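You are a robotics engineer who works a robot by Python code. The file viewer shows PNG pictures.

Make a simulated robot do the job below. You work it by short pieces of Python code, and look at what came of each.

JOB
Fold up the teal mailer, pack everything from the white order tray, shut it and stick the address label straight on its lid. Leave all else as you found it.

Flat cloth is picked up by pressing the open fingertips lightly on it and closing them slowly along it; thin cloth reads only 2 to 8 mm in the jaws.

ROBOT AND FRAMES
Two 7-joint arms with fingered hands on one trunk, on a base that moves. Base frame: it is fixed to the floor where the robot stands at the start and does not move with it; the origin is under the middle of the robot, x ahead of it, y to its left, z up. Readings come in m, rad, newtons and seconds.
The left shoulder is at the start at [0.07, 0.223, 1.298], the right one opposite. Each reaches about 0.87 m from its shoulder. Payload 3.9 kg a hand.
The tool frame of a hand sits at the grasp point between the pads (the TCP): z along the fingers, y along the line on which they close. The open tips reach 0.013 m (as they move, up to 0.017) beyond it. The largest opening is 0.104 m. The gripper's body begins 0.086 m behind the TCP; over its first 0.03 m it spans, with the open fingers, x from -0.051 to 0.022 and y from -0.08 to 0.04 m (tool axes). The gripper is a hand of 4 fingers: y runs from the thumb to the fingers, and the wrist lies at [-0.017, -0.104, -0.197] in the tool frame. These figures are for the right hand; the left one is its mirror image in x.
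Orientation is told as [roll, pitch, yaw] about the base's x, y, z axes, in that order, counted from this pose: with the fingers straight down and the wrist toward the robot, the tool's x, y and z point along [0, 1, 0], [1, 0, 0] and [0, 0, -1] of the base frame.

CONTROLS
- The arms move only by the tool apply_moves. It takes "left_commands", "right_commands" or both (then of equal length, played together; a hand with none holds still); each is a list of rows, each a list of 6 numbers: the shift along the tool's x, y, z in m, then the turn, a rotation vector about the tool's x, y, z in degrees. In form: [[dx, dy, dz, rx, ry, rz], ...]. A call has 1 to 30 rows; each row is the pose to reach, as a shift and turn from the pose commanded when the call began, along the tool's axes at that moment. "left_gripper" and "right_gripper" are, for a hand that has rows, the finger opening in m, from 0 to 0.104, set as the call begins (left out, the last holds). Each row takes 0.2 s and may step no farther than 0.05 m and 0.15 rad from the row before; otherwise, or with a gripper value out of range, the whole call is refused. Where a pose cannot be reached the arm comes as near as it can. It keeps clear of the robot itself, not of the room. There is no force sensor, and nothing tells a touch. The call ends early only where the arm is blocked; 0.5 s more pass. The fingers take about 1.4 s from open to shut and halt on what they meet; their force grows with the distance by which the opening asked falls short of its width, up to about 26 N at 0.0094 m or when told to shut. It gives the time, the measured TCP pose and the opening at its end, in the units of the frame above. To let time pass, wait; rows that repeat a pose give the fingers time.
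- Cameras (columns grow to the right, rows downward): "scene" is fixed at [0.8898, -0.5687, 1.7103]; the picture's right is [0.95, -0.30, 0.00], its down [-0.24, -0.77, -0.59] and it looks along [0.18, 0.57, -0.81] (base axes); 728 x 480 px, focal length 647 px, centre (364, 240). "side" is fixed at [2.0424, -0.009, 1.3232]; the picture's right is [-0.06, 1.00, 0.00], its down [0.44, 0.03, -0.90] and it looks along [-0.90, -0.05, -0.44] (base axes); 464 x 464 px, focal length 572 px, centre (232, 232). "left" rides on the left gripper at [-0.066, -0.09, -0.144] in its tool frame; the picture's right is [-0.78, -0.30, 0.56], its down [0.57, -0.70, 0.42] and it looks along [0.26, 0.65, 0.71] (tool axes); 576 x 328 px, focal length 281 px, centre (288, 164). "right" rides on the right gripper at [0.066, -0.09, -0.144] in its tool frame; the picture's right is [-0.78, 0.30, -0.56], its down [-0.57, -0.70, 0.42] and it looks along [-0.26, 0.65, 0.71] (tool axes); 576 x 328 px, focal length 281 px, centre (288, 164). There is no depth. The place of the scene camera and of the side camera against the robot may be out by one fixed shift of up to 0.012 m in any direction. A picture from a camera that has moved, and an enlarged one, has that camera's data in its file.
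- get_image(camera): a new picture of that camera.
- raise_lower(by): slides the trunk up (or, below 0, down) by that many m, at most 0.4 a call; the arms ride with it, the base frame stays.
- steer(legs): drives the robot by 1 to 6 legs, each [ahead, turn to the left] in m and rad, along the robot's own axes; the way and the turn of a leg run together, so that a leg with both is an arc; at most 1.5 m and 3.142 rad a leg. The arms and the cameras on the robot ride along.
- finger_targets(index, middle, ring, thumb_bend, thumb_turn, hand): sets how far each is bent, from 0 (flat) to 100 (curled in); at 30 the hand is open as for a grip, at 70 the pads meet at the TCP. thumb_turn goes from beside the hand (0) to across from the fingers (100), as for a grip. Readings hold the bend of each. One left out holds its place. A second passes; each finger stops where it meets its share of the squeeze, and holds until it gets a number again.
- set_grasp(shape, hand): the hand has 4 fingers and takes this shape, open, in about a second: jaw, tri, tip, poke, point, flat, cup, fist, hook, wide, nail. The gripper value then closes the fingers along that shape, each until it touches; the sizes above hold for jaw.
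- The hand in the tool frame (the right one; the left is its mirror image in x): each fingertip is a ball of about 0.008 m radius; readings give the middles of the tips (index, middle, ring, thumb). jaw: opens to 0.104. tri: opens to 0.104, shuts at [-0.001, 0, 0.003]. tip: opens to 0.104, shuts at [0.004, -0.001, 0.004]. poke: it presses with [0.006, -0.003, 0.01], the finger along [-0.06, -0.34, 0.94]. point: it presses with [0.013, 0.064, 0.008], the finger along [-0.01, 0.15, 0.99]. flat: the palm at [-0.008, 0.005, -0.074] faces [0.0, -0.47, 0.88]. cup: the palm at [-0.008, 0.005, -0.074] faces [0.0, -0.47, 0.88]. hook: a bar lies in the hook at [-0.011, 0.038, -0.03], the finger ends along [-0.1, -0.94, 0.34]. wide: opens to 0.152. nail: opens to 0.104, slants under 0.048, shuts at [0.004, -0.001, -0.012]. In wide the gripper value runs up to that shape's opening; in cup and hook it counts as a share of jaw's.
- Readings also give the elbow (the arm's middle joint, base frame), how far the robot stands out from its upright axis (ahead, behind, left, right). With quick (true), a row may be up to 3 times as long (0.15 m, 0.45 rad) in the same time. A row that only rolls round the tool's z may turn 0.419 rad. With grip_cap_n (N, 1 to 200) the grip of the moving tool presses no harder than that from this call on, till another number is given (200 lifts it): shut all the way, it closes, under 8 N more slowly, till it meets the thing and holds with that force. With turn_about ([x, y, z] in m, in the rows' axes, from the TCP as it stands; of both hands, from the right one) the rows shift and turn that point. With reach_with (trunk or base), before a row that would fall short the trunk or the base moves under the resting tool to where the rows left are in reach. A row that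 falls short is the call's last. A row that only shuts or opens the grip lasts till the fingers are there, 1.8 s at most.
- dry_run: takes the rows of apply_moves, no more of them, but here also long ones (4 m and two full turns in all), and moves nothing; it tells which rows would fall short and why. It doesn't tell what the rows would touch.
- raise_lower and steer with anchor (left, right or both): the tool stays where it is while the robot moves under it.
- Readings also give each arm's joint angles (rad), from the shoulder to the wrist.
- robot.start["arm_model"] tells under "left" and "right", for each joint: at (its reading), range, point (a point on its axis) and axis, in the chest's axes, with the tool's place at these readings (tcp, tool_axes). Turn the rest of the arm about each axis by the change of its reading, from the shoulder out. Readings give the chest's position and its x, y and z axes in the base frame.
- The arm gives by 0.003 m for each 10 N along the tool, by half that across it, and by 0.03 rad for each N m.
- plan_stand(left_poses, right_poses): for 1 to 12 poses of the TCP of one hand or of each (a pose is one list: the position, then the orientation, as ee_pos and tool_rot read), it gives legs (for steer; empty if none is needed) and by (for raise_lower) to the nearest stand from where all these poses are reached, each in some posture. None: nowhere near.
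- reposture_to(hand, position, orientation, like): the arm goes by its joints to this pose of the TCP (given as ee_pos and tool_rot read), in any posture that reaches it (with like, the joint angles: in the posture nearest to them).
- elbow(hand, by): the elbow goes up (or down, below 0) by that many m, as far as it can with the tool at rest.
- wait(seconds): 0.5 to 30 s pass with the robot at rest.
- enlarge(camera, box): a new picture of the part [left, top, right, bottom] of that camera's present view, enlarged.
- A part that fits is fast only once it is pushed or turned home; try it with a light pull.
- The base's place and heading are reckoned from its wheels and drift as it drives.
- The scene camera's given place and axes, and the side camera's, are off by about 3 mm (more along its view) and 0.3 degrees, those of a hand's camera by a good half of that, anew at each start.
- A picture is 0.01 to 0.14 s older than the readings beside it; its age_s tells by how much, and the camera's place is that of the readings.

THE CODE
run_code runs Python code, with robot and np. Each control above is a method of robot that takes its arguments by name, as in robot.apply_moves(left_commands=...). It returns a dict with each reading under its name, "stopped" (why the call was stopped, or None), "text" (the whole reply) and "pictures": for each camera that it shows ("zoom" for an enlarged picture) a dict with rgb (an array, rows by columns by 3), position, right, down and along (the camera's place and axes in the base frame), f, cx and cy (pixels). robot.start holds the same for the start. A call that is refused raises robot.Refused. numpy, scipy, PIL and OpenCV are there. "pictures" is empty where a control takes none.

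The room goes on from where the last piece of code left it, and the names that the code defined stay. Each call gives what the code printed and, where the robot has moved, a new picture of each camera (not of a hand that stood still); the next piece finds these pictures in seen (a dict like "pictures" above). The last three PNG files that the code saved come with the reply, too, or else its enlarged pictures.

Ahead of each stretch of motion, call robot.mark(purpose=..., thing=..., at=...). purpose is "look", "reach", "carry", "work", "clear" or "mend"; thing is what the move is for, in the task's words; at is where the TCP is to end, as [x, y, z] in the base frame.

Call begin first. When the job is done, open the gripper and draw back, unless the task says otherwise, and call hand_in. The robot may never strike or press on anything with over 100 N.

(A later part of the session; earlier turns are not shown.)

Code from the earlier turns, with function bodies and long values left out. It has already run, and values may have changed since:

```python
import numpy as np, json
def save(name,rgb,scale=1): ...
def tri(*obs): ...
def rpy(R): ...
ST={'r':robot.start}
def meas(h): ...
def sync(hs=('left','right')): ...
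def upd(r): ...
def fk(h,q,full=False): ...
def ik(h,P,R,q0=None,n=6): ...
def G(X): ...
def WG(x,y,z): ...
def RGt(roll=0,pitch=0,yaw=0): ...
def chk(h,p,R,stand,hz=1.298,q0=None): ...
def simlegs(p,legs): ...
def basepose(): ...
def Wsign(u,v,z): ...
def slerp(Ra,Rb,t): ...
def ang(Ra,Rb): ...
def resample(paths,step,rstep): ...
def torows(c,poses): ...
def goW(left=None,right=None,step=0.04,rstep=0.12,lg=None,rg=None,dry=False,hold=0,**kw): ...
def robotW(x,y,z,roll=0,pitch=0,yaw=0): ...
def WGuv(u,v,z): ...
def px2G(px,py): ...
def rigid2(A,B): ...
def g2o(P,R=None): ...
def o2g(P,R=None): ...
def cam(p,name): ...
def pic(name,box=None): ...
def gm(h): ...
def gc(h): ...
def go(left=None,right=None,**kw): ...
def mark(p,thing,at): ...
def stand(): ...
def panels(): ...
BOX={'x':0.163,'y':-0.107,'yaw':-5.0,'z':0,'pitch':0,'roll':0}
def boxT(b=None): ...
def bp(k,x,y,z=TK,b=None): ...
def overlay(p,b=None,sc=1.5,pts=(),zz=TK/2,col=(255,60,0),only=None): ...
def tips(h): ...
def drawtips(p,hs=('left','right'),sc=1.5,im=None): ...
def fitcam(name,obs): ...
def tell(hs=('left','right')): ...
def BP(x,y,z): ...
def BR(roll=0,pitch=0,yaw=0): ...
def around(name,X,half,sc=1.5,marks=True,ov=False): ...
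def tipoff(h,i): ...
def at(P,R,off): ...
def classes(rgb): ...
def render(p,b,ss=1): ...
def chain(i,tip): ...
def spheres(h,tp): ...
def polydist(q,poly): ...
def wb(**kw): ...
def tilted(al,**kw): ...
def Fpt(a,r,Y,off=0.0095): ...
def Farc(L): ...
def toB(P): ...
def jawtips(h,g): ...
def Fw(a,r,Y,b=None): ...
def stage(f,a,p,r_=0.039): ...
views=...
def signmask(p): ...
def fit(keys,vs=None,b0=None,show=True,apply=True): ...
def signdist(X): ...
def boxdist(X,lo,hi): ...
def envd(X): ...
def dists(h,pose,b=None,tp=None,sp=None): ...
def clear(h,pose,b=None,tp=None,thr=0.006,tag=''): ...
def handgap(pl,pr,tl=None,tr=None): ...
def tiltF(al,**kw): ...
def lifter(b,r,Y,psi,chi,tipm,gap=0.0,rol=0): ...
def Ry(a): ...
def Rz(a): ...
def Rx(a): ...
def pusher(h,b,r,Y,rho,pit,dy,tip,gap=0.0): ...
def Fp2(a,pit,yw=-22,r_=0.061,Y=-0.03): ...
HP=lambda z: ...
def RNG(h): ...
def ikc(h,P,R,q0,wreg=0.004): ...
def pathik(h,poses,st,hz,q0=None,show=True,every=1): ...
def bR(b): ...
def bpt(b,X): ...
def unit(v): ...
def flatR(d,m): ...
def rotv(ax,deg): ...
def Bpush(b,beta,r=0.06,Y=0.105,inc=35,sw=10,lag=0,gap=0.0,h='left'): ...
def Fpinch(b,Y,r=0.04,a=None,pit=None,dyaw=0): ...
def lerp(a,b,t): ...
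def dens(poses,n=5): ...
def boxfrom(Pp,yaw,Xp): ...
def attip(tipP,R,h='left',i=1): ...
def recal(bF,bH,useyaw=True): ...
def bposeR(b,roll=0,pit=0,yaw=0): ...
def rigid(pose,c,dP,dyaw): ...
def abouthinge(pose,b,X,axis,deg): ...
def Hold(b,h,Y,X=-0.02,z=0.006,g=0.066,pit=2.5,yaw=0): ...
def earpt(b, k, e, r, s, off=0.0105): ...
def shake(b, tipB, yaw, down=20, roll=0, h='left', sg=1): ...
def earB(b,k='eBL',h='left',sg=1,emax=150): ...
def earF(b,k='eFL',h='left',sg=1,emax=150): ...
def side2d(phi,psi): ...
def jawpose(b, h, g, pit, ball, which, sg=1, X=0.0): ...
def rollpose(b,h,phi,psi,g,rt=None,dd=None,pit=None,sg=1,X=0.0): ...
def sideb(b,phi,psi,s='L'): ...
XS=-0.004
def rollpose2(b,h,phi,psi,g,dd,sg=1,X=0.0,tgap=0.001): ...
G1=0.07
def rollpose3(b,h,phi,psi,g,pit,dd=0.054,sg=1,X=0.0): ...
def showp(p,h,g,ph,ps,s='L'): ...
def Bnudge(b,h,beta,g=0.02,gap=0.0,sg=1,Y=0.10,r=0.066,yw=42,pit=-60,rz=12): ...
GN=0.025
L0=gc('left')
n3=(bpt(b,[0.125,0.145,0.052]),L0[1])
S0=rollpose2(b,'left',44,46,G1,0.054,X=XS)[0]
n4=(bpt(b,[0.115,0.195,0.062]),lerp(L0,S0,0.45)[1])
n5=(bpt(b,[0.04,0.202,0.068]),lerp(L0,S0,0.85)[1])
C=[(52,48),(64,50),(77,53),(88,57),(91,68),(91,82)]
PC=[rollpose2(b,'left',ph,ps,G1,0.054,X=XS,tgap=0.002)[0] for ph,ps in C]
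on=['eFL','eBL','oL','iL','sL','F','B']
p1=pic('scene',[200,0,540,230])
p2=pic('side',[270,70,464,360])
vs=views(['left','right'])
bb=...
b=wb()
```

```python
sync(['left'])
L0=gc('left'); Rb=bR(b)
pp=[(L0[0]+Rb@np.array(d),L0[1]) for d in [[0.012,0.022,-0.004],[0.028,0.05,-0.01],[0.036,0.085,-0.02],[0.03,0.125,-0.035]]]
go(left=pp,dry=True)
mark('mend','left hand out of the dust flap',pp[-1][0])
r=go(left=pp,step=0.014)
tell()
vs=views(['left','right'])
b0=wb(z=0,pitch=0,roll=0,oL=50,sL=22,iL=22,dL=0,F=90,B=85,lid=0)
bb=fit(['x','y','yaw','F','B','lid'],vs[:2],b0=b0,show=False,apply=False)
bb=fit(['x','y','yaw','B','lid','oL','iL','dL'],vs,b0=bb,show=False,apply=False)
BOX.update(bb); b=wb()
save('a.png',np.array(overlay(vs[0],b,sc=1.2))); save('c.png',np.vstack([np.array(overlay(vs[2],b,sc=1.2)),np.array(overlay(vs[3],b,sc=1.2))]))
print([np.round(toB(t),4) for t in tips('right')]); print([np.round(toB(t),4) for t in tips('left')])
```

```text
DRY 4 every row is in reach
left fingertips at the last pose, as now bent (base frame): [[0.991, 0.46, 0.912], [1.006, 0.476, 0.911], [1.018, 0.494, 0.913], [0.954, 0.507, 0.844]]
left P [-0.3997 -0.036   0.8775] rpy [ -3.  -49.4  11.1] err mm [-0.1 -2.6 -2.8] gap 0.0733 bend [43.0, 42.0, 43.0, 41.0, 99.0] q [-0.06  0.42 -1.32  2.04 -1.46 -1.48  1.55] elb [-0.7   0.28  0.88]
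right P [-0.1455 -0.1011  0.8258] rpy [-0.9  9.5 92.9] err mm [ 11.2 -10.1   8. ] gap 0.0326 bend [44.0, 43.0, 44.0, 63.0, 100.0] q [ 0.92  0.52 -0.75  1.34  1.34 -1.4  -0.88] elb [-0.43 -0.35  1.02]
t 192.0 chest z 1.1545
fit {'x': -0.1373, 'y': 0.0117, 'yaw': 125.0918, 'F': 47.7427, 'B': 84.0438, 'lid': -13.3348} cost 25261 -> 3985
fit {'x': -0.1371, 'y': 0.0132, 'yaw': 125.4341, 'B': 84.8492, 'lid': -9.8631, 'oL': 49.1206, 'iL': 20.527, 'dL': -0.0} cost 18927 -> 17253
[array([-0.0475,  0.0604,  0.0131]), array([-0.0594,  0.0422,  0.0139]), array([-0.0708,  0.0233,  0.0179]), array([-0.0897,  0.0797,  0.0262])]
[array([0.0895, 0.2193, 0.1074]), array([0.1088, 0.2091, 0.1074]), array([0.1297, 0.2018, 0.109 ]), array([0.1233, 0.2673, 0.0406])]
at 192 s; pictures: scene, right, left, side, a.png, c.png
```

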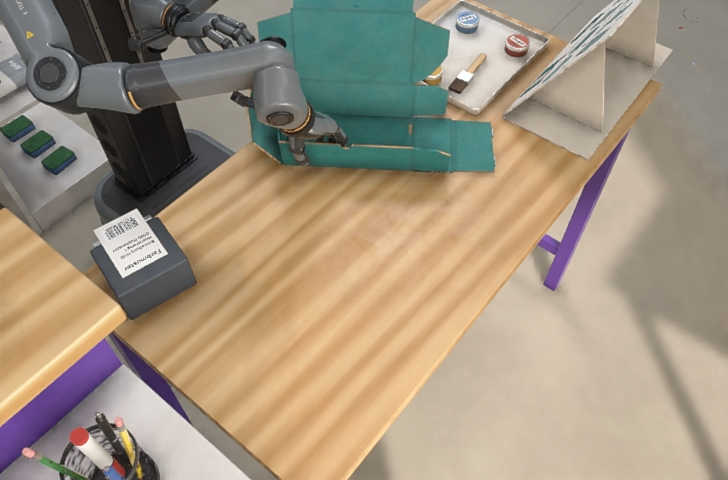

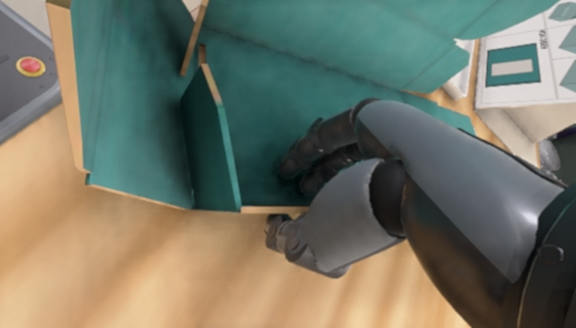

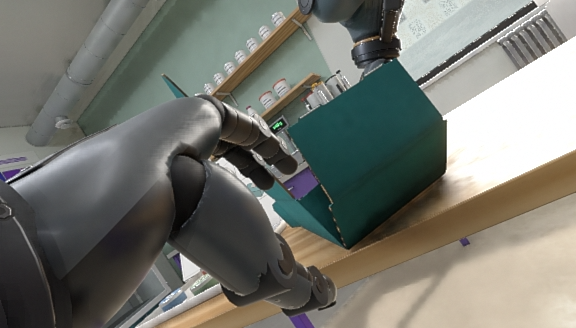

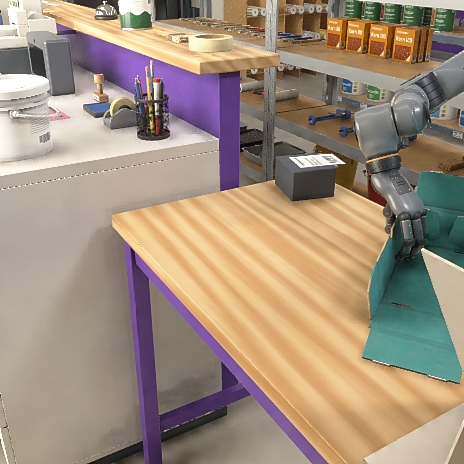

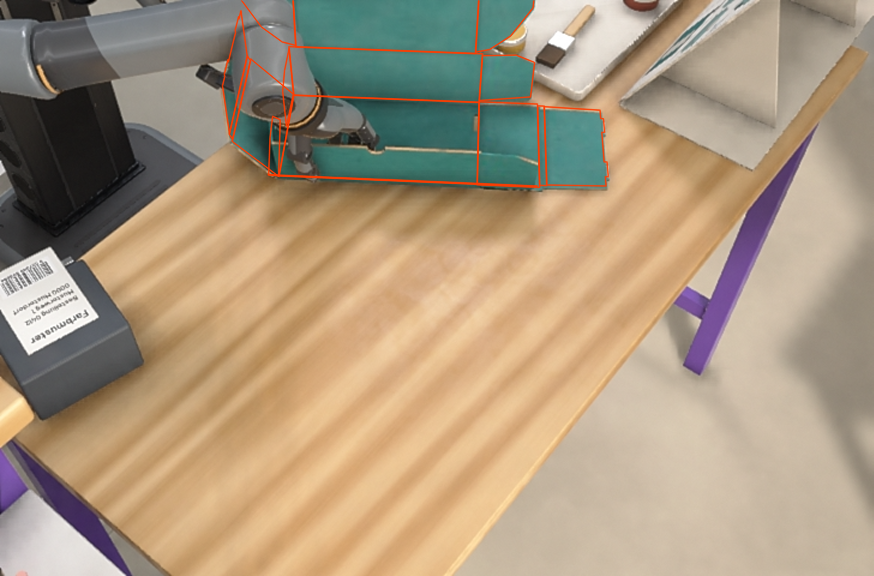

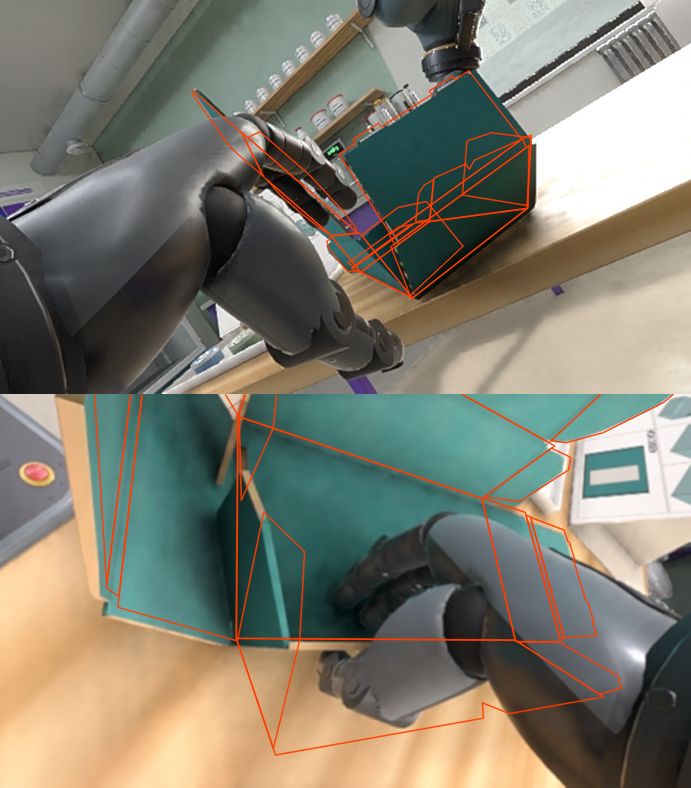

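```python
print(stand())
BOX.update(F=90,eFL=90,eBL=85,x=-0.1372,y=0.0125,yaw=125.2,lid=-8)
b=wb(); sync(['right'])
R0=gc('right')
Pp=bpt(b,[-0.076,0.066,0.04])
bn=wb(x=-0.135,y=-0.03,yaw=91)
Pn=bpt(bn,[-0.076,0.066,0.04])
print(R0[0],Pp,Pn)
mark('mend','mailer blank: turn it back square',Pn)
r=go(right=[((R0[0]+Pp)/2+[0,0,0.004],RGt(0,10,100)),(Pp,RGt(0,11,106))],rg=0.022,step=0.008)
r=go(right=[(Pp,RGt(0,11,104))],rg=0.0,hold=1)
tell(['right'])
r=go(right=[(Pn,RGt(0,11,84))],step=0.014,rstep=0.09)
tell(['right'])
vs=views(['left','right'])
BOX.update(bn); BOX.update(F=87,B=84)
fit(['x','y','yaw','B','lid'],vs[:2],show=False)
fit(['x','y','yaw','oL','iL'],vs[:3],show=False)
b=wb()
save('a.png',np.array(overlay(vs[0],b,sc=1.2))); save('c.png',np.vstack([np.array(overlay(vs[2],b,sc=1.2)),np.array(overlay(vs[3],b,sc=1.2))]))
print([np.round(toB(t),4) for t in tips('right')]); print([np.round(toB(t),4) for t in tips('left')])
```

```text
(np.float64(-0.7614289973216102), np.float64(-0.035011867619329735), np.float64(0.4261209674078807))
[-0.1455 -0.1011  0.8258] [-0.1473 -0.0876  0.841 ] [-0.1997 -0.1071  0.841 ]
right P [-0.1476 -0.0868  0.841 ] rpy [  0.1  10.4 104. ] err mm [-0.3  0.9  0. ] gap 0.0172 bend [68.0, 61.0, 56.0, 77.0, 100.0] q [ 1.    0.47 -0.77  1.26  1.4  -1.5  -1.04] elb [-0.42 -0.32  1.04]
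t 194.2 chest z 1.1545
right P [-0.2002 -0.1074  0.8405] rpy [-0.  10.5 83.8] err mm [-0.6 -0.3 -0.5] gap 0.014 bend [67.0, 62.0, 59.0, 75.0, 100.0] q [ 0.76  0.64 -0.72  1.7   1.24 -1.41 -0.55] elb [-0.47 -0.39  1.01]
t 195.6 chest z 1.1545
fit {'x': -0.1452, 'y': -0.0185, 'yaw': 95.4102, 'B': 78.6718, 'lid': -5.2214} cost 11176 -> 1919
fit {'x': -0.1452, 'y': -0.0185, 'yaw': 95.4132, 'oL': 47.196, 'iL': 20.8996} cost 2040 -> 2005
[array([-0.0692,  0.068 ,  0.035 ]), array([-0.0687,  0.0489,  0.0337]), array([-0.0682,  0.0272,  0.0354]), array([-0.0835,  0.0644,  0.0405])]
[array([-0.0019,  0.2234,  0.1075]), array([0.0199, 0.2243, 0.1075]), array([0.0417, 0.2285, 0.1092]), array([0.0034, 0.2817, 0.0405])]
at 196 s; pictures: scene, right, side, a.png, c.png
```

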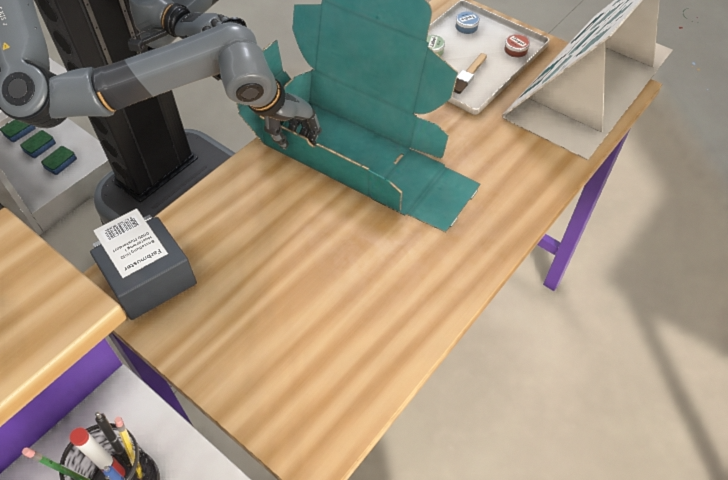

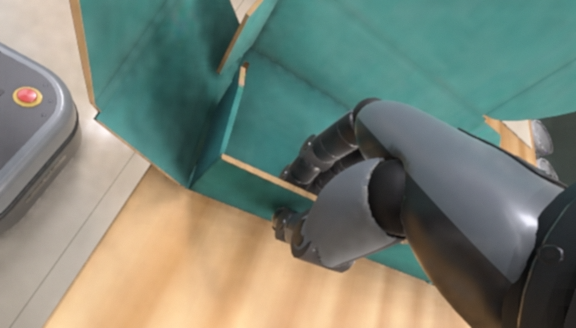

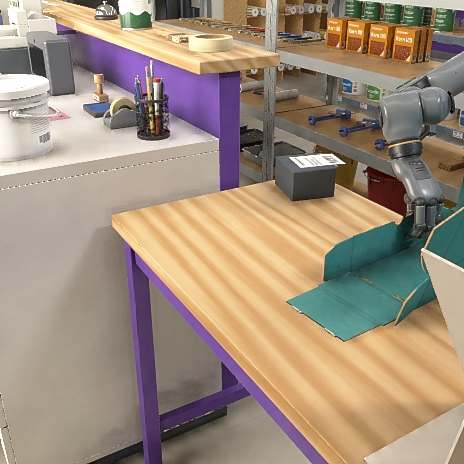

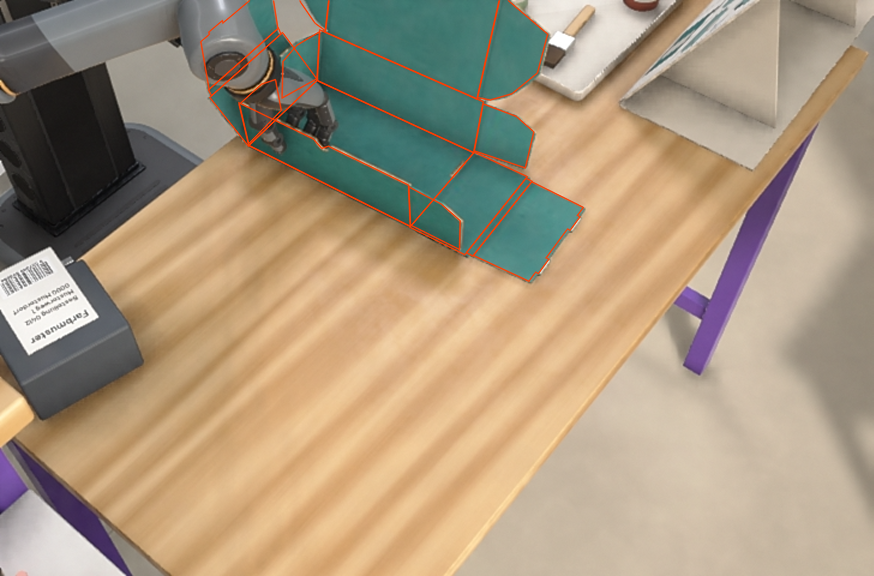

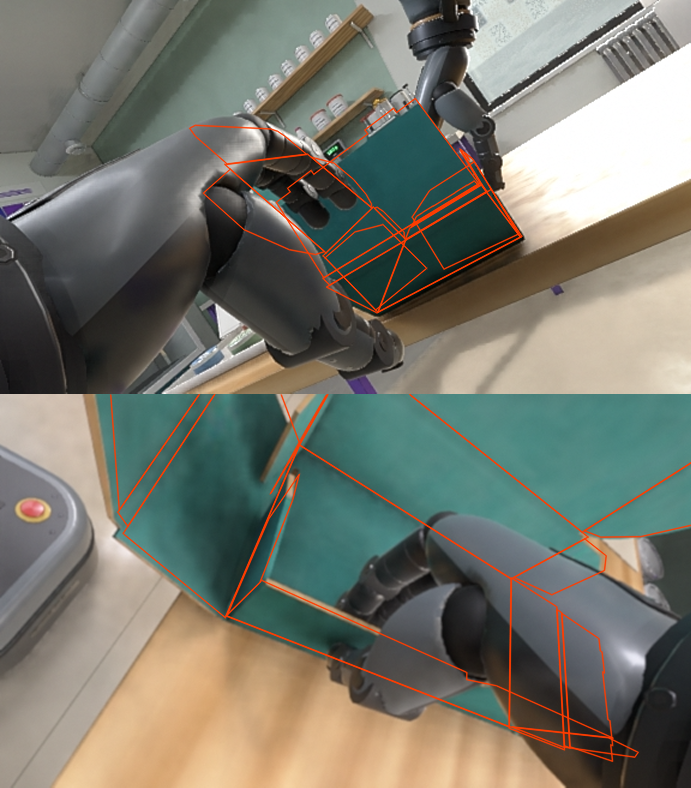

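```python
BOX.update(sL=21.5,iL=21.5,F=85,eFL=87,eBL=80)
b=wb(); sync(['right'])
R0=gc('right')
GH=0.05
Hh=Hold(b,'right',-0.018,X=-0.026,z=0.022,g=GH); Hd=Hold(b,'right',-0.018,X=-0.026,z=0.0045,g=GH)
m1=lerp(R0,Hh,0.12); m1=(m1[0]+[0,0,0.003],lerp(R0,Hh,0.3)[1]); m2=lerp(R0,Hh,0.6); m2=(m2[0]+[0,0,0.005],lerp(R0,Hh,0.9)[1])
for p,g in zip([m1,m2,Hh,Hd],[0.035,GH,GH,GH]): clear('right',p,b,tp=jawtips('right',g),thr=0.006,tag='R')
mark('reach','base of the mailer: hold it down',Hd[0])
r=go(right=[m1,m2,Hh,Hd],rg=GH,step=[0.004,0.016,0.016,0.008],rstep=0.1)
tell(['right'])
vs=views(['left','right'])
fit(['x','y','yaw','F','B','lid'],vs[:2],show=False)
fit(['x','y','yaw','oL','iL'],vs[:3],show=False)
b=wb()
save('c.png',np.vstack([np.array(overlay(vs[2],b,sc=1.1)),np.array(overlay(vs[3],b,sc=1.1))]))
print([np.round(toB(t),4) for t in tips('right')]); print([np.round(toB(t),4) for t in tips('left')])
```

```text
R right F/ringT:6
R right 
R right 
R right base/idx3:0 base/idxT:-6 base/mid2:4 base/mid3:-2 base/midT:-7 base/ring3:3 base/ringT:-3 table/idx3:3 table/idxT:-3 table/mid3:1 table/midT:-4 table/ring3:6 table/ringT:0 table/thT:1
right P [-0.133  -0.0729  0.8165] rpy [-0.1  2.3 95.8] err mm [-0.2  3.5  5.6] gap 0.0494 bend [52.0, 51.0, 51.0, 50.0, 100.0] q [ 0.95  0.42 -0.7   1.15  1.42 -1.37 -1.04] elb [-0.42 -0.32  1.03]
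t 197.8 chest z 1.1555
fit {'x': -0.1343, 'y': -0.0047, 'yaw': 97.7722, 'F': 77.3553, 'B': 74.9352, 'lid': 0.8424} cost 9173 -> 1656
fit {'x': -0.1343, 'y': -0.0047, 'yaw': 97.7727, 'oL': 50.0087, 'iL': 21.4323} cost 1809 -> 1759
[array([-0.0366,  0.017 ,  0.0101]), array([-0.0352, -0.0037,  0.0103]), array([-0.0353, -0.0246,  0.0143]), array([-0.1007,  0.0087,  0.0145])]
[array([-0.0047,  0.2368,  0.1084]), array([0.0172, 0.2368, 0.1084]), array([0.0392, 0.2402, 0.1101]), array([0.0029, 0.2949, 0.0414])]
at 198 s; pictures: scene, right, side, c.png
```

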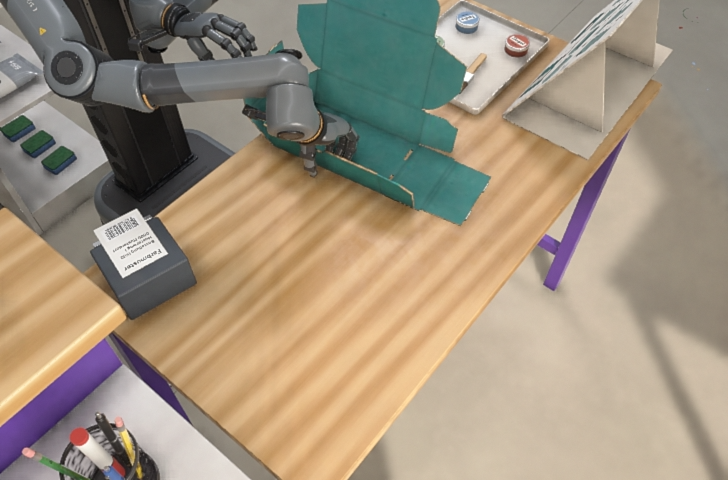

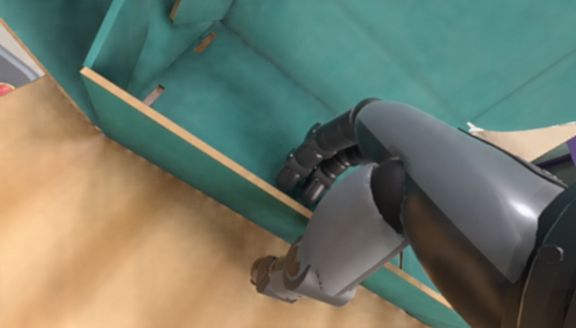

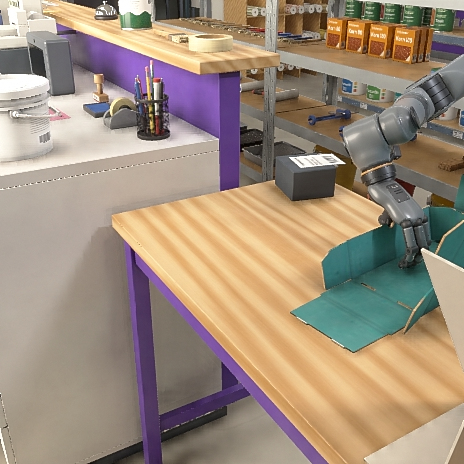

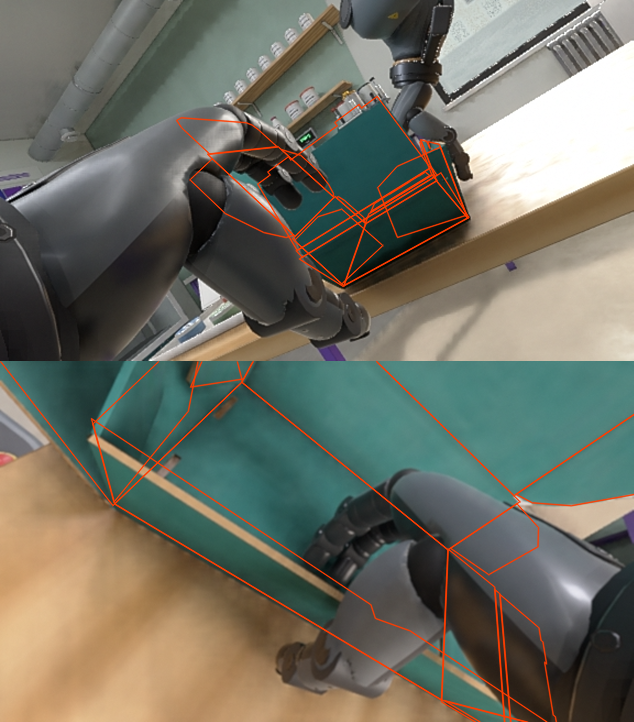

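```python
BOX.update(B=76,lid=-1,F=76,oL=48,sL=21.5,iL=21.5,eFL=79,eBL=78)
b=wb()
kw=dict(g=GN,yw=36,pit=-64,rz=-25)
N0=Bnudge(b,'left',76,gap=0.012,**kw); N1=Bnudge(b,'left',88.5,**kw); N2=Bnudge(b,'left',80,gap=0.012,**kw)
L0=gc('left')
n2=(bpt(b,[0.11,0.215,0.062]),lerp(L0,N0,0.7)[1])
n2b=(bpt(b,[0.132,0.17,0.055]),lerp(L0,N0,0.95)[1])
S0=rollpose2(b,'left',47,43,G1,0.054,X=XS)[0]; S00=(S0[0]+bR(b)@np.array([0,0.03,0]),S0[1])
n4=(bpt(b,[0.115,0.215,0.06]),lerp(N2,S0,0.35)[1])
n5=(bpt(b,[0.06,0.228,0.068]),lerp(N2,S0,0.75)[1])
for i,l in enumerate(dens([L0,n2,n2b,N0],3)[:-1]): clear('left',l,b,tp=jawtips('left',0.07 if i<2 else GN),thr=0.02,tag='in%d'%i)
b3=wb(B=88,lid=0)
for i,l in enumerate(dens([N2,n2b,n4,n5,S00],3)[1:]): clear('left',l,b3,tp=jawtips('left',GN if i<3 else G1),thr=0.025,tag='out%d'%i)
go(left=[n2,n2b,N0,N1,N2,n2b,n4,n5,S00],dry=True,step=0.05)
```

```text
in0 left 
in1 left 
in2 left 
in3 left 
in4 left 
in5 left 
in6 left 
in7 left 
in8 left B/idx3:18 B/idxT:17 lid/idx3:19 lid/idxT:18 eBL/idxT:18 dL/idx2:19 dL/idx3:18 dL/idxT:18
out0 left table/thT:24
out1 left 
out2 left 
out3 left 
out4 left 
out5 left 
out6 left 
out7 left 
out8 left 
out9 left 
out10 left 
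out11 left 
DRY 17 every row is in reach
left fingertips at the last pose, as now bent (base frame): [[0.993, 0.436, 0.917], [1.009, 0.451, 0.918], [1.022, 0.469, 0.918], [1.01, 0.434, 0.83]]
at 198 s; pictures: scene, side
```

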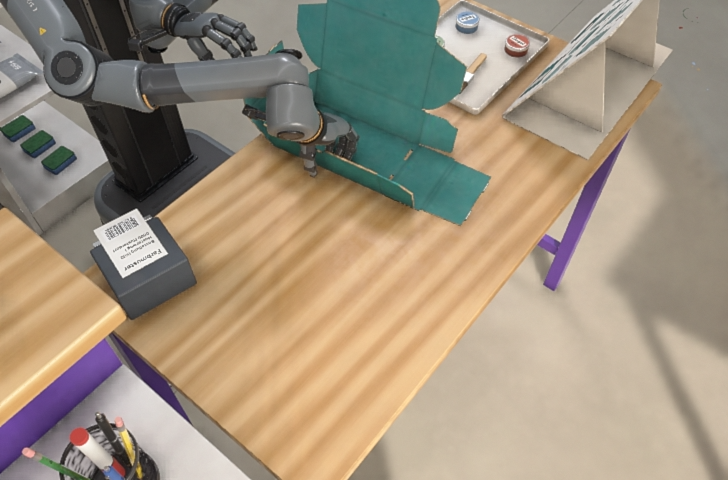

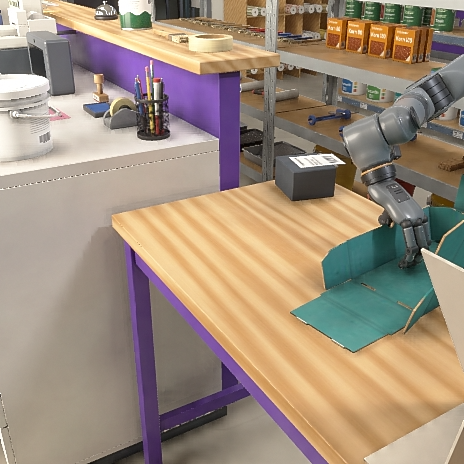

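```python
c=(tips('right')[0]+tips('right')[1])/2
R0=gc('right'); cB=toB(c); cB[2]-=0.005
Rs=[abouthinge(R0,b,cB,[0,1,0],d) for d in [0.5,3,7,10]]
mark('mend','back and front walls of the mailer: push upright',N1[0])
r=go(left=[n2,n2b,N0,N1],right=Rs,lg=GN,step=[0.04,0.035,0.025,0.008],rstep=0.14,hold=1)
mark('reach','near side wall of the mailer',S00[0])
r=go(left=[N2,n2b,n4,n5,S00],lg=0.06,step=[0.008,0.03,0.03,0.035,0.035],rstep=0.14)
tell()
BOX.update(F=84,B=83)
vs=views(['left','right'])
fit(['x','y','yaw','F','B','lid'],vs[:2],show=False)
fit(['oL','iL'],vs[:3],show=False)
b=wb()
save('c.png',np.vstack([np.array(overlay(vs[2],b,sc=1.1)),np.array(overlay(vs[3],b,sc=1.1))]))
print([np.round(toB(t),4) for t in tips('right')]); print([np.round(toB(t),4) for t in tips('left')])
```

```text
left P [-0.3453 -0.0433  0.8743] rpy [ 178.5  -80.3 -172.9] err mm [-2.1 -6.1 -3. ] gap 0.0593 bend [47.0, 47.0, 47.0, 48.0, 99.0] q [ 0.16  0.33 -1.16  1.36 -2.16 -1.64  2.15] elb [-0.63  0.25  0.88]
right P [-0.1325 -0.0732  0.8225] rpy [-0.3 12.3 95.7] err mm [0.4 1.7 5.5] gap 0.0495 bend [51.0, 51.0, 51.0, 51.0, 100.0] q [ 1.02  0.4  -0.79  1.16  1.31 -1.42 -0.93] elb [-0.41 -0.3   1.04]
t 203.7 chest z 1.1534
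fit {'x': -0.1348, 'y': -0.005, 'yaw': 98.4699, 'F': 80.5811, 'B': 83.3727, 'lid': -1.7495} cost 2715 -> 2578
fit {'oL': 46.0252, 'iL': 18.6687} cost 3920 -> 3385
[array([-0.0361,  0.0161,  0.0101]), array([-0.0377, -0.0047,  0.0108]), array([-0.0365, -0.0251,  0.0146]), array([-0.1019,  0.0093,  0.0256])]
[array([-0.0171,  0.2165,  0.1118]), array([0.0042, 0.2158, 0.1102]), array([0.0265, 0.2184, 0.1106]), array([-0.0067,  0.2042,  0.0351])]
at 204 s; pictures: scene, right, left, side, c.png
```

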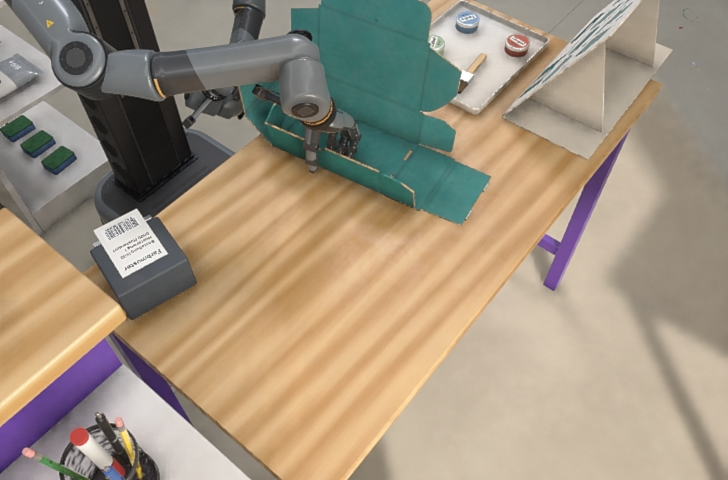

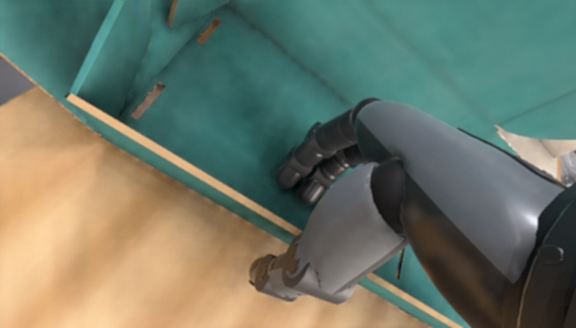

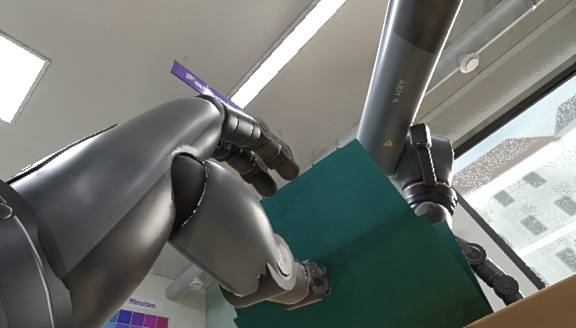

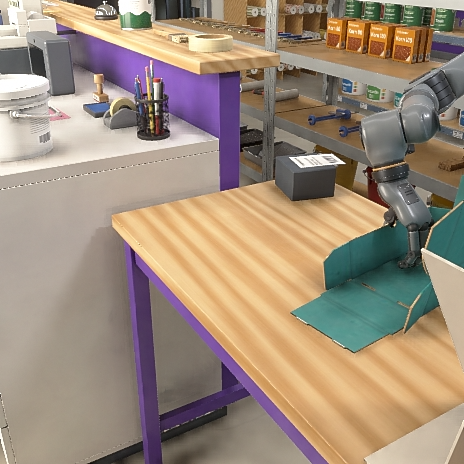

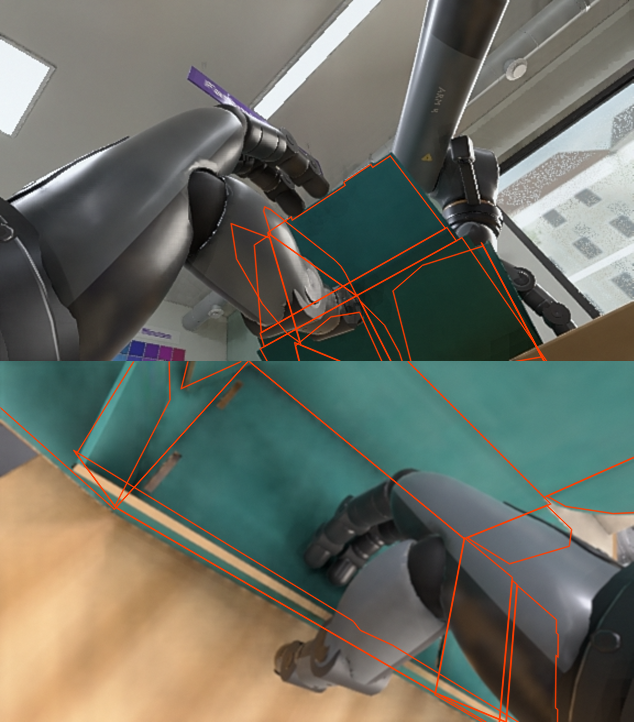

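```python
sync(['left'])
BOX.update(yaw=98.2,F=86,sL=20.5,iL=20.5)
b=wb()
C=[(46,41),(54,43),(66,46),(78,50)]
PC=[rollpose2(b,'left',ph,ps,G1,0.054,X=XS,tgap=0.003)[0] for ph,ps in C]
R0=gc('right'); R1=(R0[0]+bR(b)@np.array([0.0065,0,0]),R0[1])
mark('work','near side wall of the mailer: fold up and roll over',PC[-1][0])
r=go(left=PC,right=[R1]*4,lg=G1,rg=0.037,step=0.016,rstep=0.12)
tell()
BOX.update(sideb(b,78,50)); BOX.update(eFL=88,eBL=88)
vs=views(['left','right'])
fit(['x','y','yaw','F','B','lid'],vs[:2],show=False)
fit(['oL','iL'],vs[2:3],show=False)
b=wb()
on=['base','eFL','eBL','oL','iL','sL','F','B']
save('c.png',np.vstack([np.array(overlay(vs[2],b,sc=1.1,only=on)),np.array(overlay(vs[3],b,sc=1.1,only=on))]))
print([np.round(toB(t),4) for t in tips('right')]); print([np.round(toB(t),4) for t in tips('left')])
```

```text
left P [-0.2629 -0.0254  0.8963] rpy [ -0.9 -65.4   8.6] err mm [ 1.8  2.4 -0.3] gap 0.0685 bend [43.0, 43.0, 43.0, 44.0, 99.0] q [ 0.06  0.33 -0.99  1.76 -1.61 -1.17  1.74] elb [-0.66  0.26  0.88]
right P [-0.1335 -0.0672  0.8189] rpy [-0.2 12.7 95.7] err mm [0.3 1.4 1.9] gap 0.0294 bend [62.0, 61.0, 64.0, 58.0, 100.0] q [ 1.02  0.39 -0.8   1.16  1.3  -1.41 -0.92] elb [-0.42 -0.3   1.04]
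t 205.8 chest z 1.1529
fit {'x': -0.1343, 'y': -0.0044, 'yaw': 97.8875, 'F': 91.5459, 'B': 81.1508, 'lid': -4.2373} cost 2657 -> 2063
fit {'oL': 72.5195, 'iL': 27.2809} cost 1458 -> 1357
[array([-0.0436,  0.0154,  0.0111]), array([-0.0437, -0.0036,  0.0113]), array([-0.0479, -0.0236,  0.0143]), array([-0.0854,  0.0087,  0.0213])]
[array([-0.0142,  0.1089,  0.133 ]), array([0.0081, 0.1084, 0.1324]), array([0.0305, 0.1129, 0.134 ]), array([-0.0029,  0.1454,  0.0549])]
at 206 s; pictures: scene, right, left, side, c.png
```

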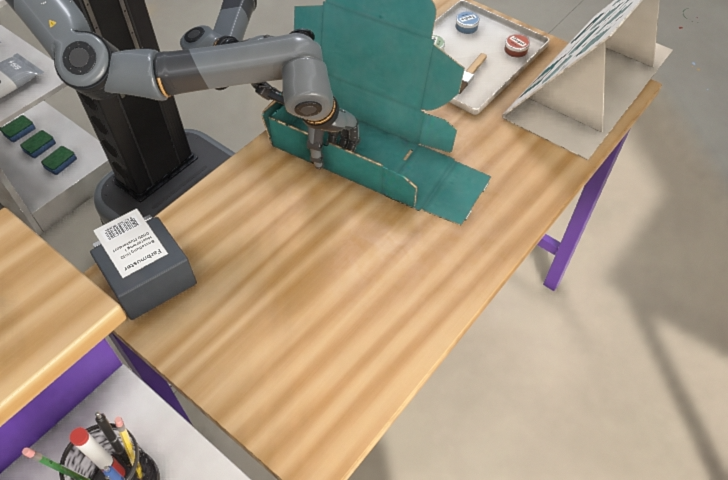

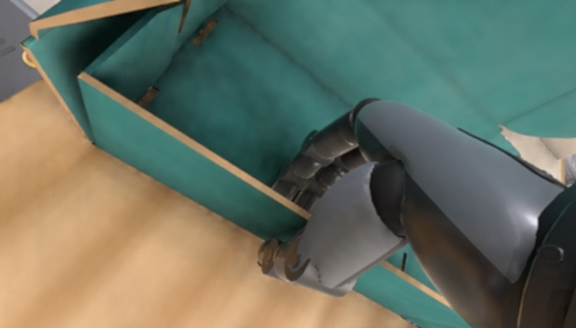

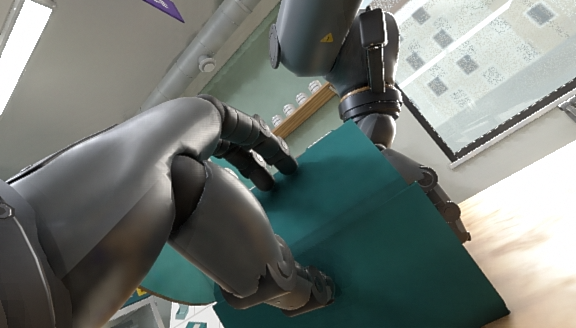

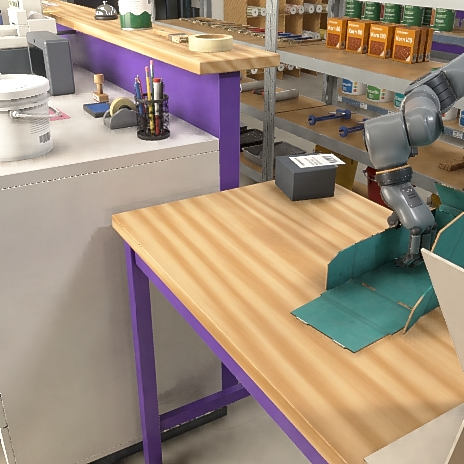

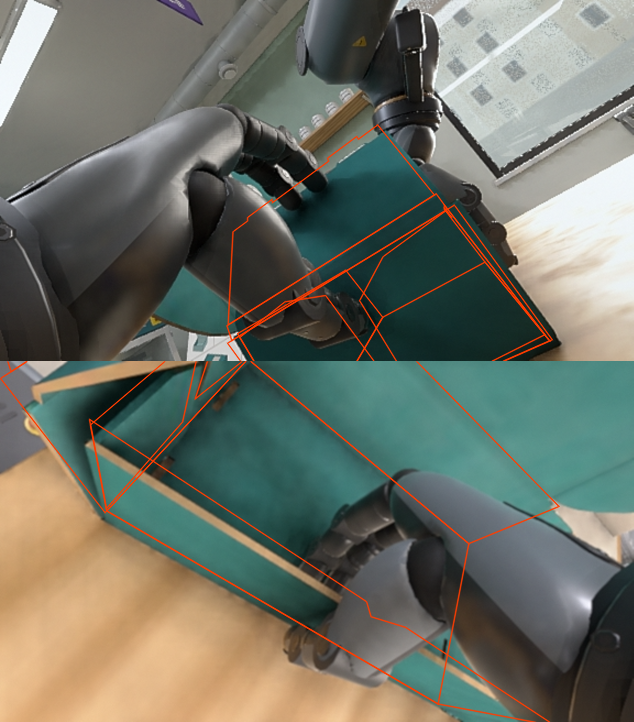

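```python
BOX.update(F=88,B=82,lid=-3,yaw=98.0)
b=wb()
C=[(86,55),(90,66),(90.5,80),(90,92)]
PC=[rollpose2(b,'left',ph,ps,G1,0.054,X=XS,tgap=0.002)[0] for ph,ps in C]
for p,(ph,ps) in zip(PC,C): showp(p,'left',G1,ph,ps)
c=(tips('right')[0]+tips('right')[1])/2; cB=toB(c)
R1=abouthinge(gc('right'),b,cB,[0,1,0],-4); R1=(R1[0]+bR(b)@np.array([0.002,0,-0.0015]),R1[1])
r=go(left=[lerp(gc('left'),PC[0],0.1)]+PC,right=[R1]*5,step=0.012,rstep=0.1)
tell()
BOX.update(sideb(b,90,92)); BOX.update(eFL=90,eBL=90)
vs=views(['left','right'])
fit(['x','y','yaw','F','B','lid'],vs[:2],show=False)
fit(['oL','iL'],vs[2:3],show=False)
b=wb()
save('c.png',np.vstack([np.array(overlay(vs[2],b,sc=1.1,only=on)),np.array(overlay(vs[3],b,sc=1.1,only=on))]))
print([np.round(toB(t),4) for t in tips('right')]); print([np.round(toB(t),4) for t in tips('left')])
```

```text
86 55 0.07 thumb [-0.004   0.1396  0.0578] (0.054, 'idxT', 'palm')  left 
90 66 0.07 thumb [-0.004   0.1354  0.0575] (0.036, 'idxT', 'palm')  left 
90.5 80 0.07 thumb [-0.004   0.1352  0.0542] (0.027, 'idxT', 'palm')  left 
90 92 0.07 thumb [-0.004   0.1351  0.0469] (0.024, 'idxT', 'idx1')  left 
left P [-0.2314 -0.0206  0.8732] rpy [ -0.2 -33.    8.1] err mm [0.9 1.6 0.5] gap 0.0717 bend [43.0, 43.0, 43.0, 42.0, 99.0] q [ 0.14  0.2  -0.89  1.91 -0.86 -1.26  1.17] elb [-0.63  0.22  0.87]
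right P [-0.1336 -0.0642  0.8174] rpy [-0.2  8.7 95.8] err mm [0.5 2.6 3.3] gap 0.0276 bend [64.0, 61.0, 65.0, 59.0, 100.0] q [ 0.99  0.39 -0.77  1.16  1.34 -1.39 -0.96] elb [-0.42 -0.31  1.03]
t 207.7 chest z 1.1536
fit {'x': -0.1342, 'y': -0.005, 'yaw': 98.068, 'F': 90.7336, 'B': 79.7979, 'lid': -2.2817} cost 1887 -> 1713
fit {'oL': 82.2734, 'iL': 50.7689} cost 683 -> 581
[array([-0.0424,  0.0144,  0.0107]), array([-0.0397, -0.0038,  0.0111]), array([-0.0452, -0.0244,  0.0146]), array([-0.082 ,  0.0086,  0.0182])]
[array([-0.013 ,  0.0602,  0.0925]), array([0.0093, 0.0598, 0.0927]), array([0.0318, 0.0629, 0.0957]), array([-0.0015,  0.135 ,  0.0451])]
at 208 s; pictures: scene, right, left, side, c.png
```

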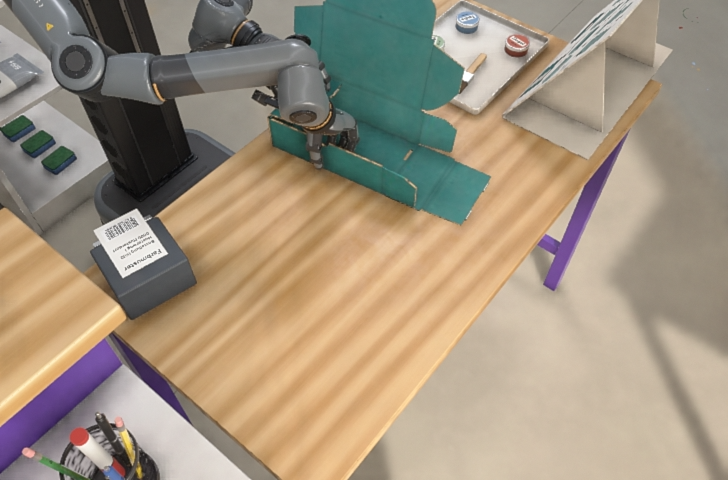

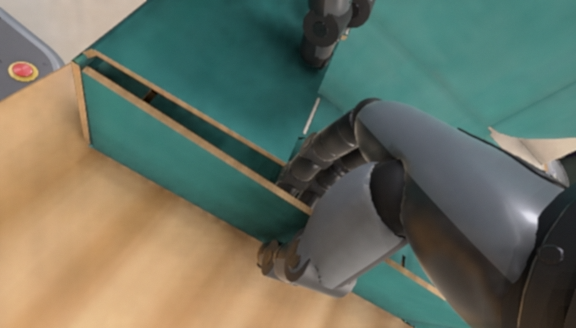

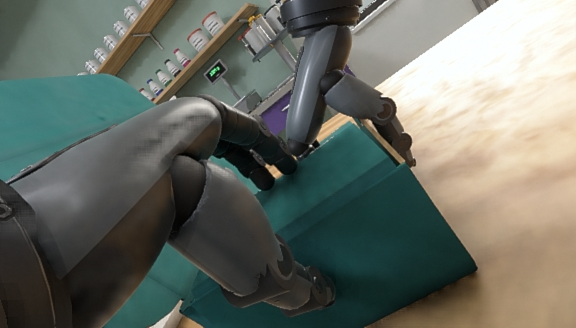

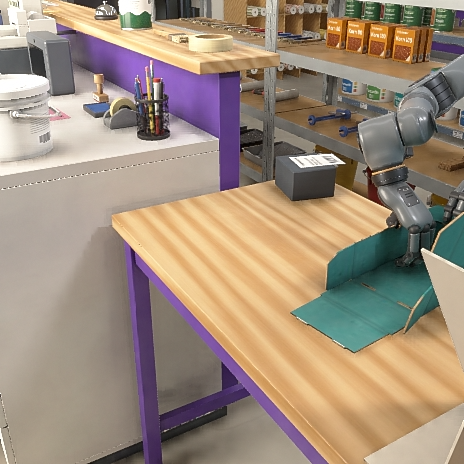

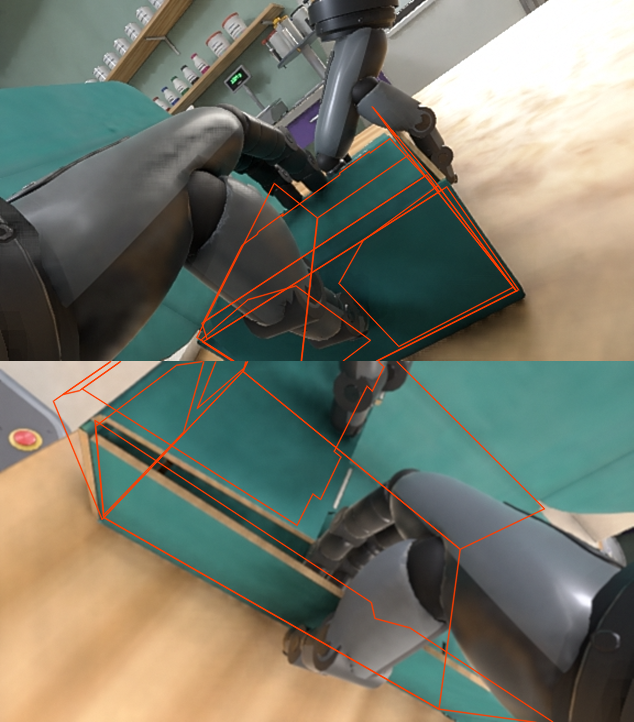

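```python
def rollpose4(b,h,psi,pit,dd=0.054,sg=1,X=0.0,Yt=0.1352,phi=90):
    O,T1,T2,d,no=side2d(phi,psi)
    f=T2+dd*d(phi+psi)+0.010*no(phi+psi)
    L=(Yt-f[0])/np.cos(np.radians(pit)); g=(L-0.017)/(0.120-0.017)*0.104
    return jawpose(b,h,g,pit,f,1,sg,X),g
steps=[[(102,-27),(112,-20)],[(122,-14),(132,-7)],[(141,-2),(150,3)]]
for st_ in steps:
    ps=[rollpose4(b,'left',ps_,pt,X=XS) for ps_,pt in st_]
    g=ps[-1][1]
    for (p,g_),(ps_,pt) in zip(ps,st_): showp(p,'left',round(g_,3),90,ps_)
    r=go(left=[p for p,_ in ps],lg=float(g),step=0.012,rstep=0.12)
    e=gm('left')[0]-gc('left')[0]; print('err',np.round(e*1000,1),ST['r']['left_bend'],[np.round(toB(t),4) for t in tips('left')[[1,3]]])
    if np.linalg.norm(e)>0.006 or ST['r']['stopped']: break
tell()
BOX.update(sideb(b,90,ps_))
vs=views(['left','right'])
fit(['x','y','yaw','F','B','lid'],vs[:2],show=False)
b=wb()
save('c.png',np.vstack([np.array(overlay(vs[2],b,sc=1.1,only=on)),np.array(overlay(vs[3],b,sc=1.1,only=on))]))
```

```text
90 102 0.068 thumb [-0.004   0.1363  0.0453] (0.024, 'idx2', 'palm')  left 
90 112 0.063 thumb [-0.004   0.136   0.0464] (0.021, 'idx2', 'idx1')  left 
err [ 2.2  1.  -1.6] [47.0, 46.0, 49.0, 45.0, 100.0] [array([0.0076, 0.0584, 0.0706]), array([-0.0037,  0.1335,  0.0437])]
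90 122 0.058 thumb [-0.004   0.1358  0.0456] (0.021, 'idx2', 'idx1')  left 
90 132 0.052 thumb [-0.004   0.1354  0.046 ] (0.019, 'idx1', 'idx1')  left 
err [0.8 0.9 0.2] [52.0, 51.0, 54.0, 50.0, 100.0] [array([0.0083, 0.0673, 0.0532]), array([-0.0031,  0.1334,  0.0453])]
90 141 0.047 thumb [-0.004   0.1353  0.0444] (0.019, 'idx1', 'idx1')  left 
90 150 0.041 thumb [-0.004   0.1351  0.0428] (0.02, 'mid1', 'idx1')  left 
err [4.  1.8 8.1] [53.0, 52.0, 55.0, 53.0, 100.0] [array([0.0078, 0.0701, 0.048 ]), array([-0.003 ,  0.134 ,  0.0491])]
left P [-0.2346 -0.0221  0.8526] rpy [-0.4  1.4  7.8] err mm [4.  1.8 8.1] gap 0.0449 bend [53.0, 52.0, 55.0, 53.0, 100.0] q [ 0.44  0.21 -0.78  1.9  -0.06 -1.71  1.02] elb [-0.55  0.22  0.9 ]
right P [-0.1341 -0.0641  0.8174] rpy [-0.2  8.7 95.8] err mm [-0.   2.7  3.3] gap 0.0276 bend [64.0, 61.0, 65.0, 59.0, 100.0] q [ 0.99  0.39 -0.77  1.16  1.34 -1.39 -0.96] elb [-0.42 -0.3   1.03]
t 210.4 chest z 1.1525
fit {'x': -0.1342, 'y': -0.005, 'yaw': 98.068, 'F': 90.8055, 'B': 79.7979, 'lid': -2.2817} cost 1710 -> 1710
at 210 s; pictures: scene, left, side, c.png
```

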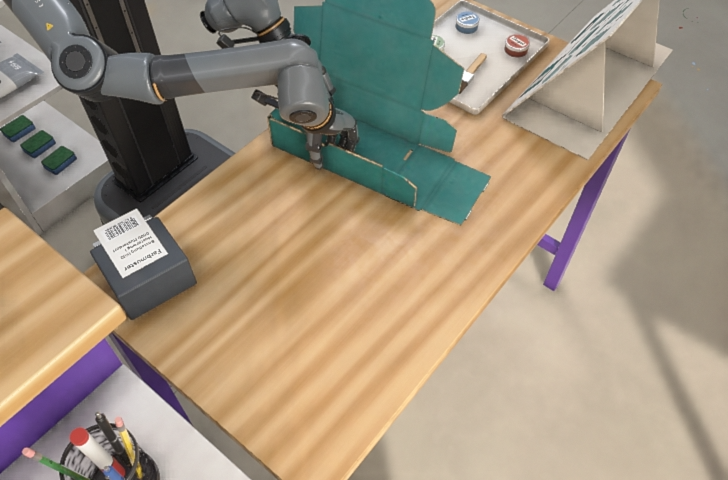

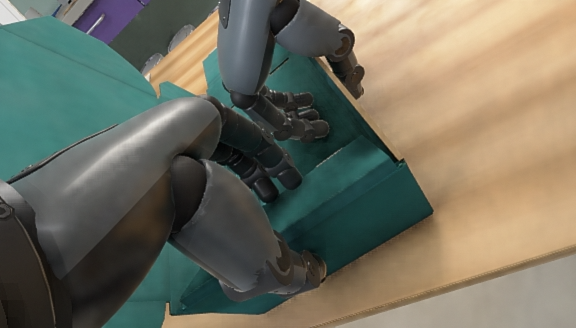

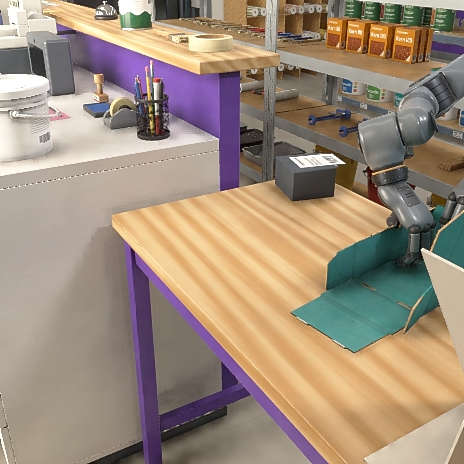

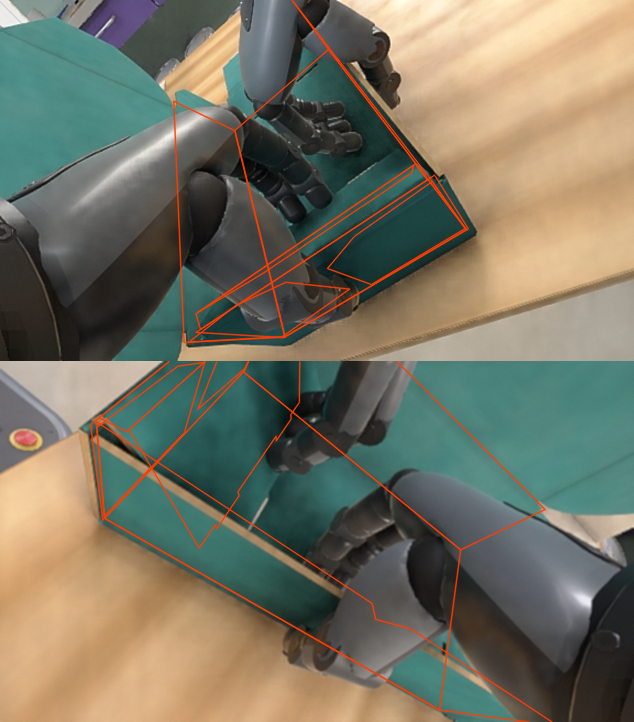

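```python
p1=pic('left',[330,110,450,230]); p2=pic('right',[40,10,330,200]); p3=pic('left',[130,230,270,328]); p4=pic('scene',[262,60,362,160])
from PIL import Image
def tile(ps,h=480):
    ims=[Image.fromarray(p['rgb']) if isinstance(p,dict) else Image.fromarray(np.array(p)) for p in ps]
    return np.hstack([np.array(i.resize((int(i.width*h/i.height),h),Image.LANCZOS)) for i in ims])
save('a.png',tile([p1,p2])); save('b.png',tile([p3,p4]))
```

```text
at 210 s; pictures: a.png, b.png
```

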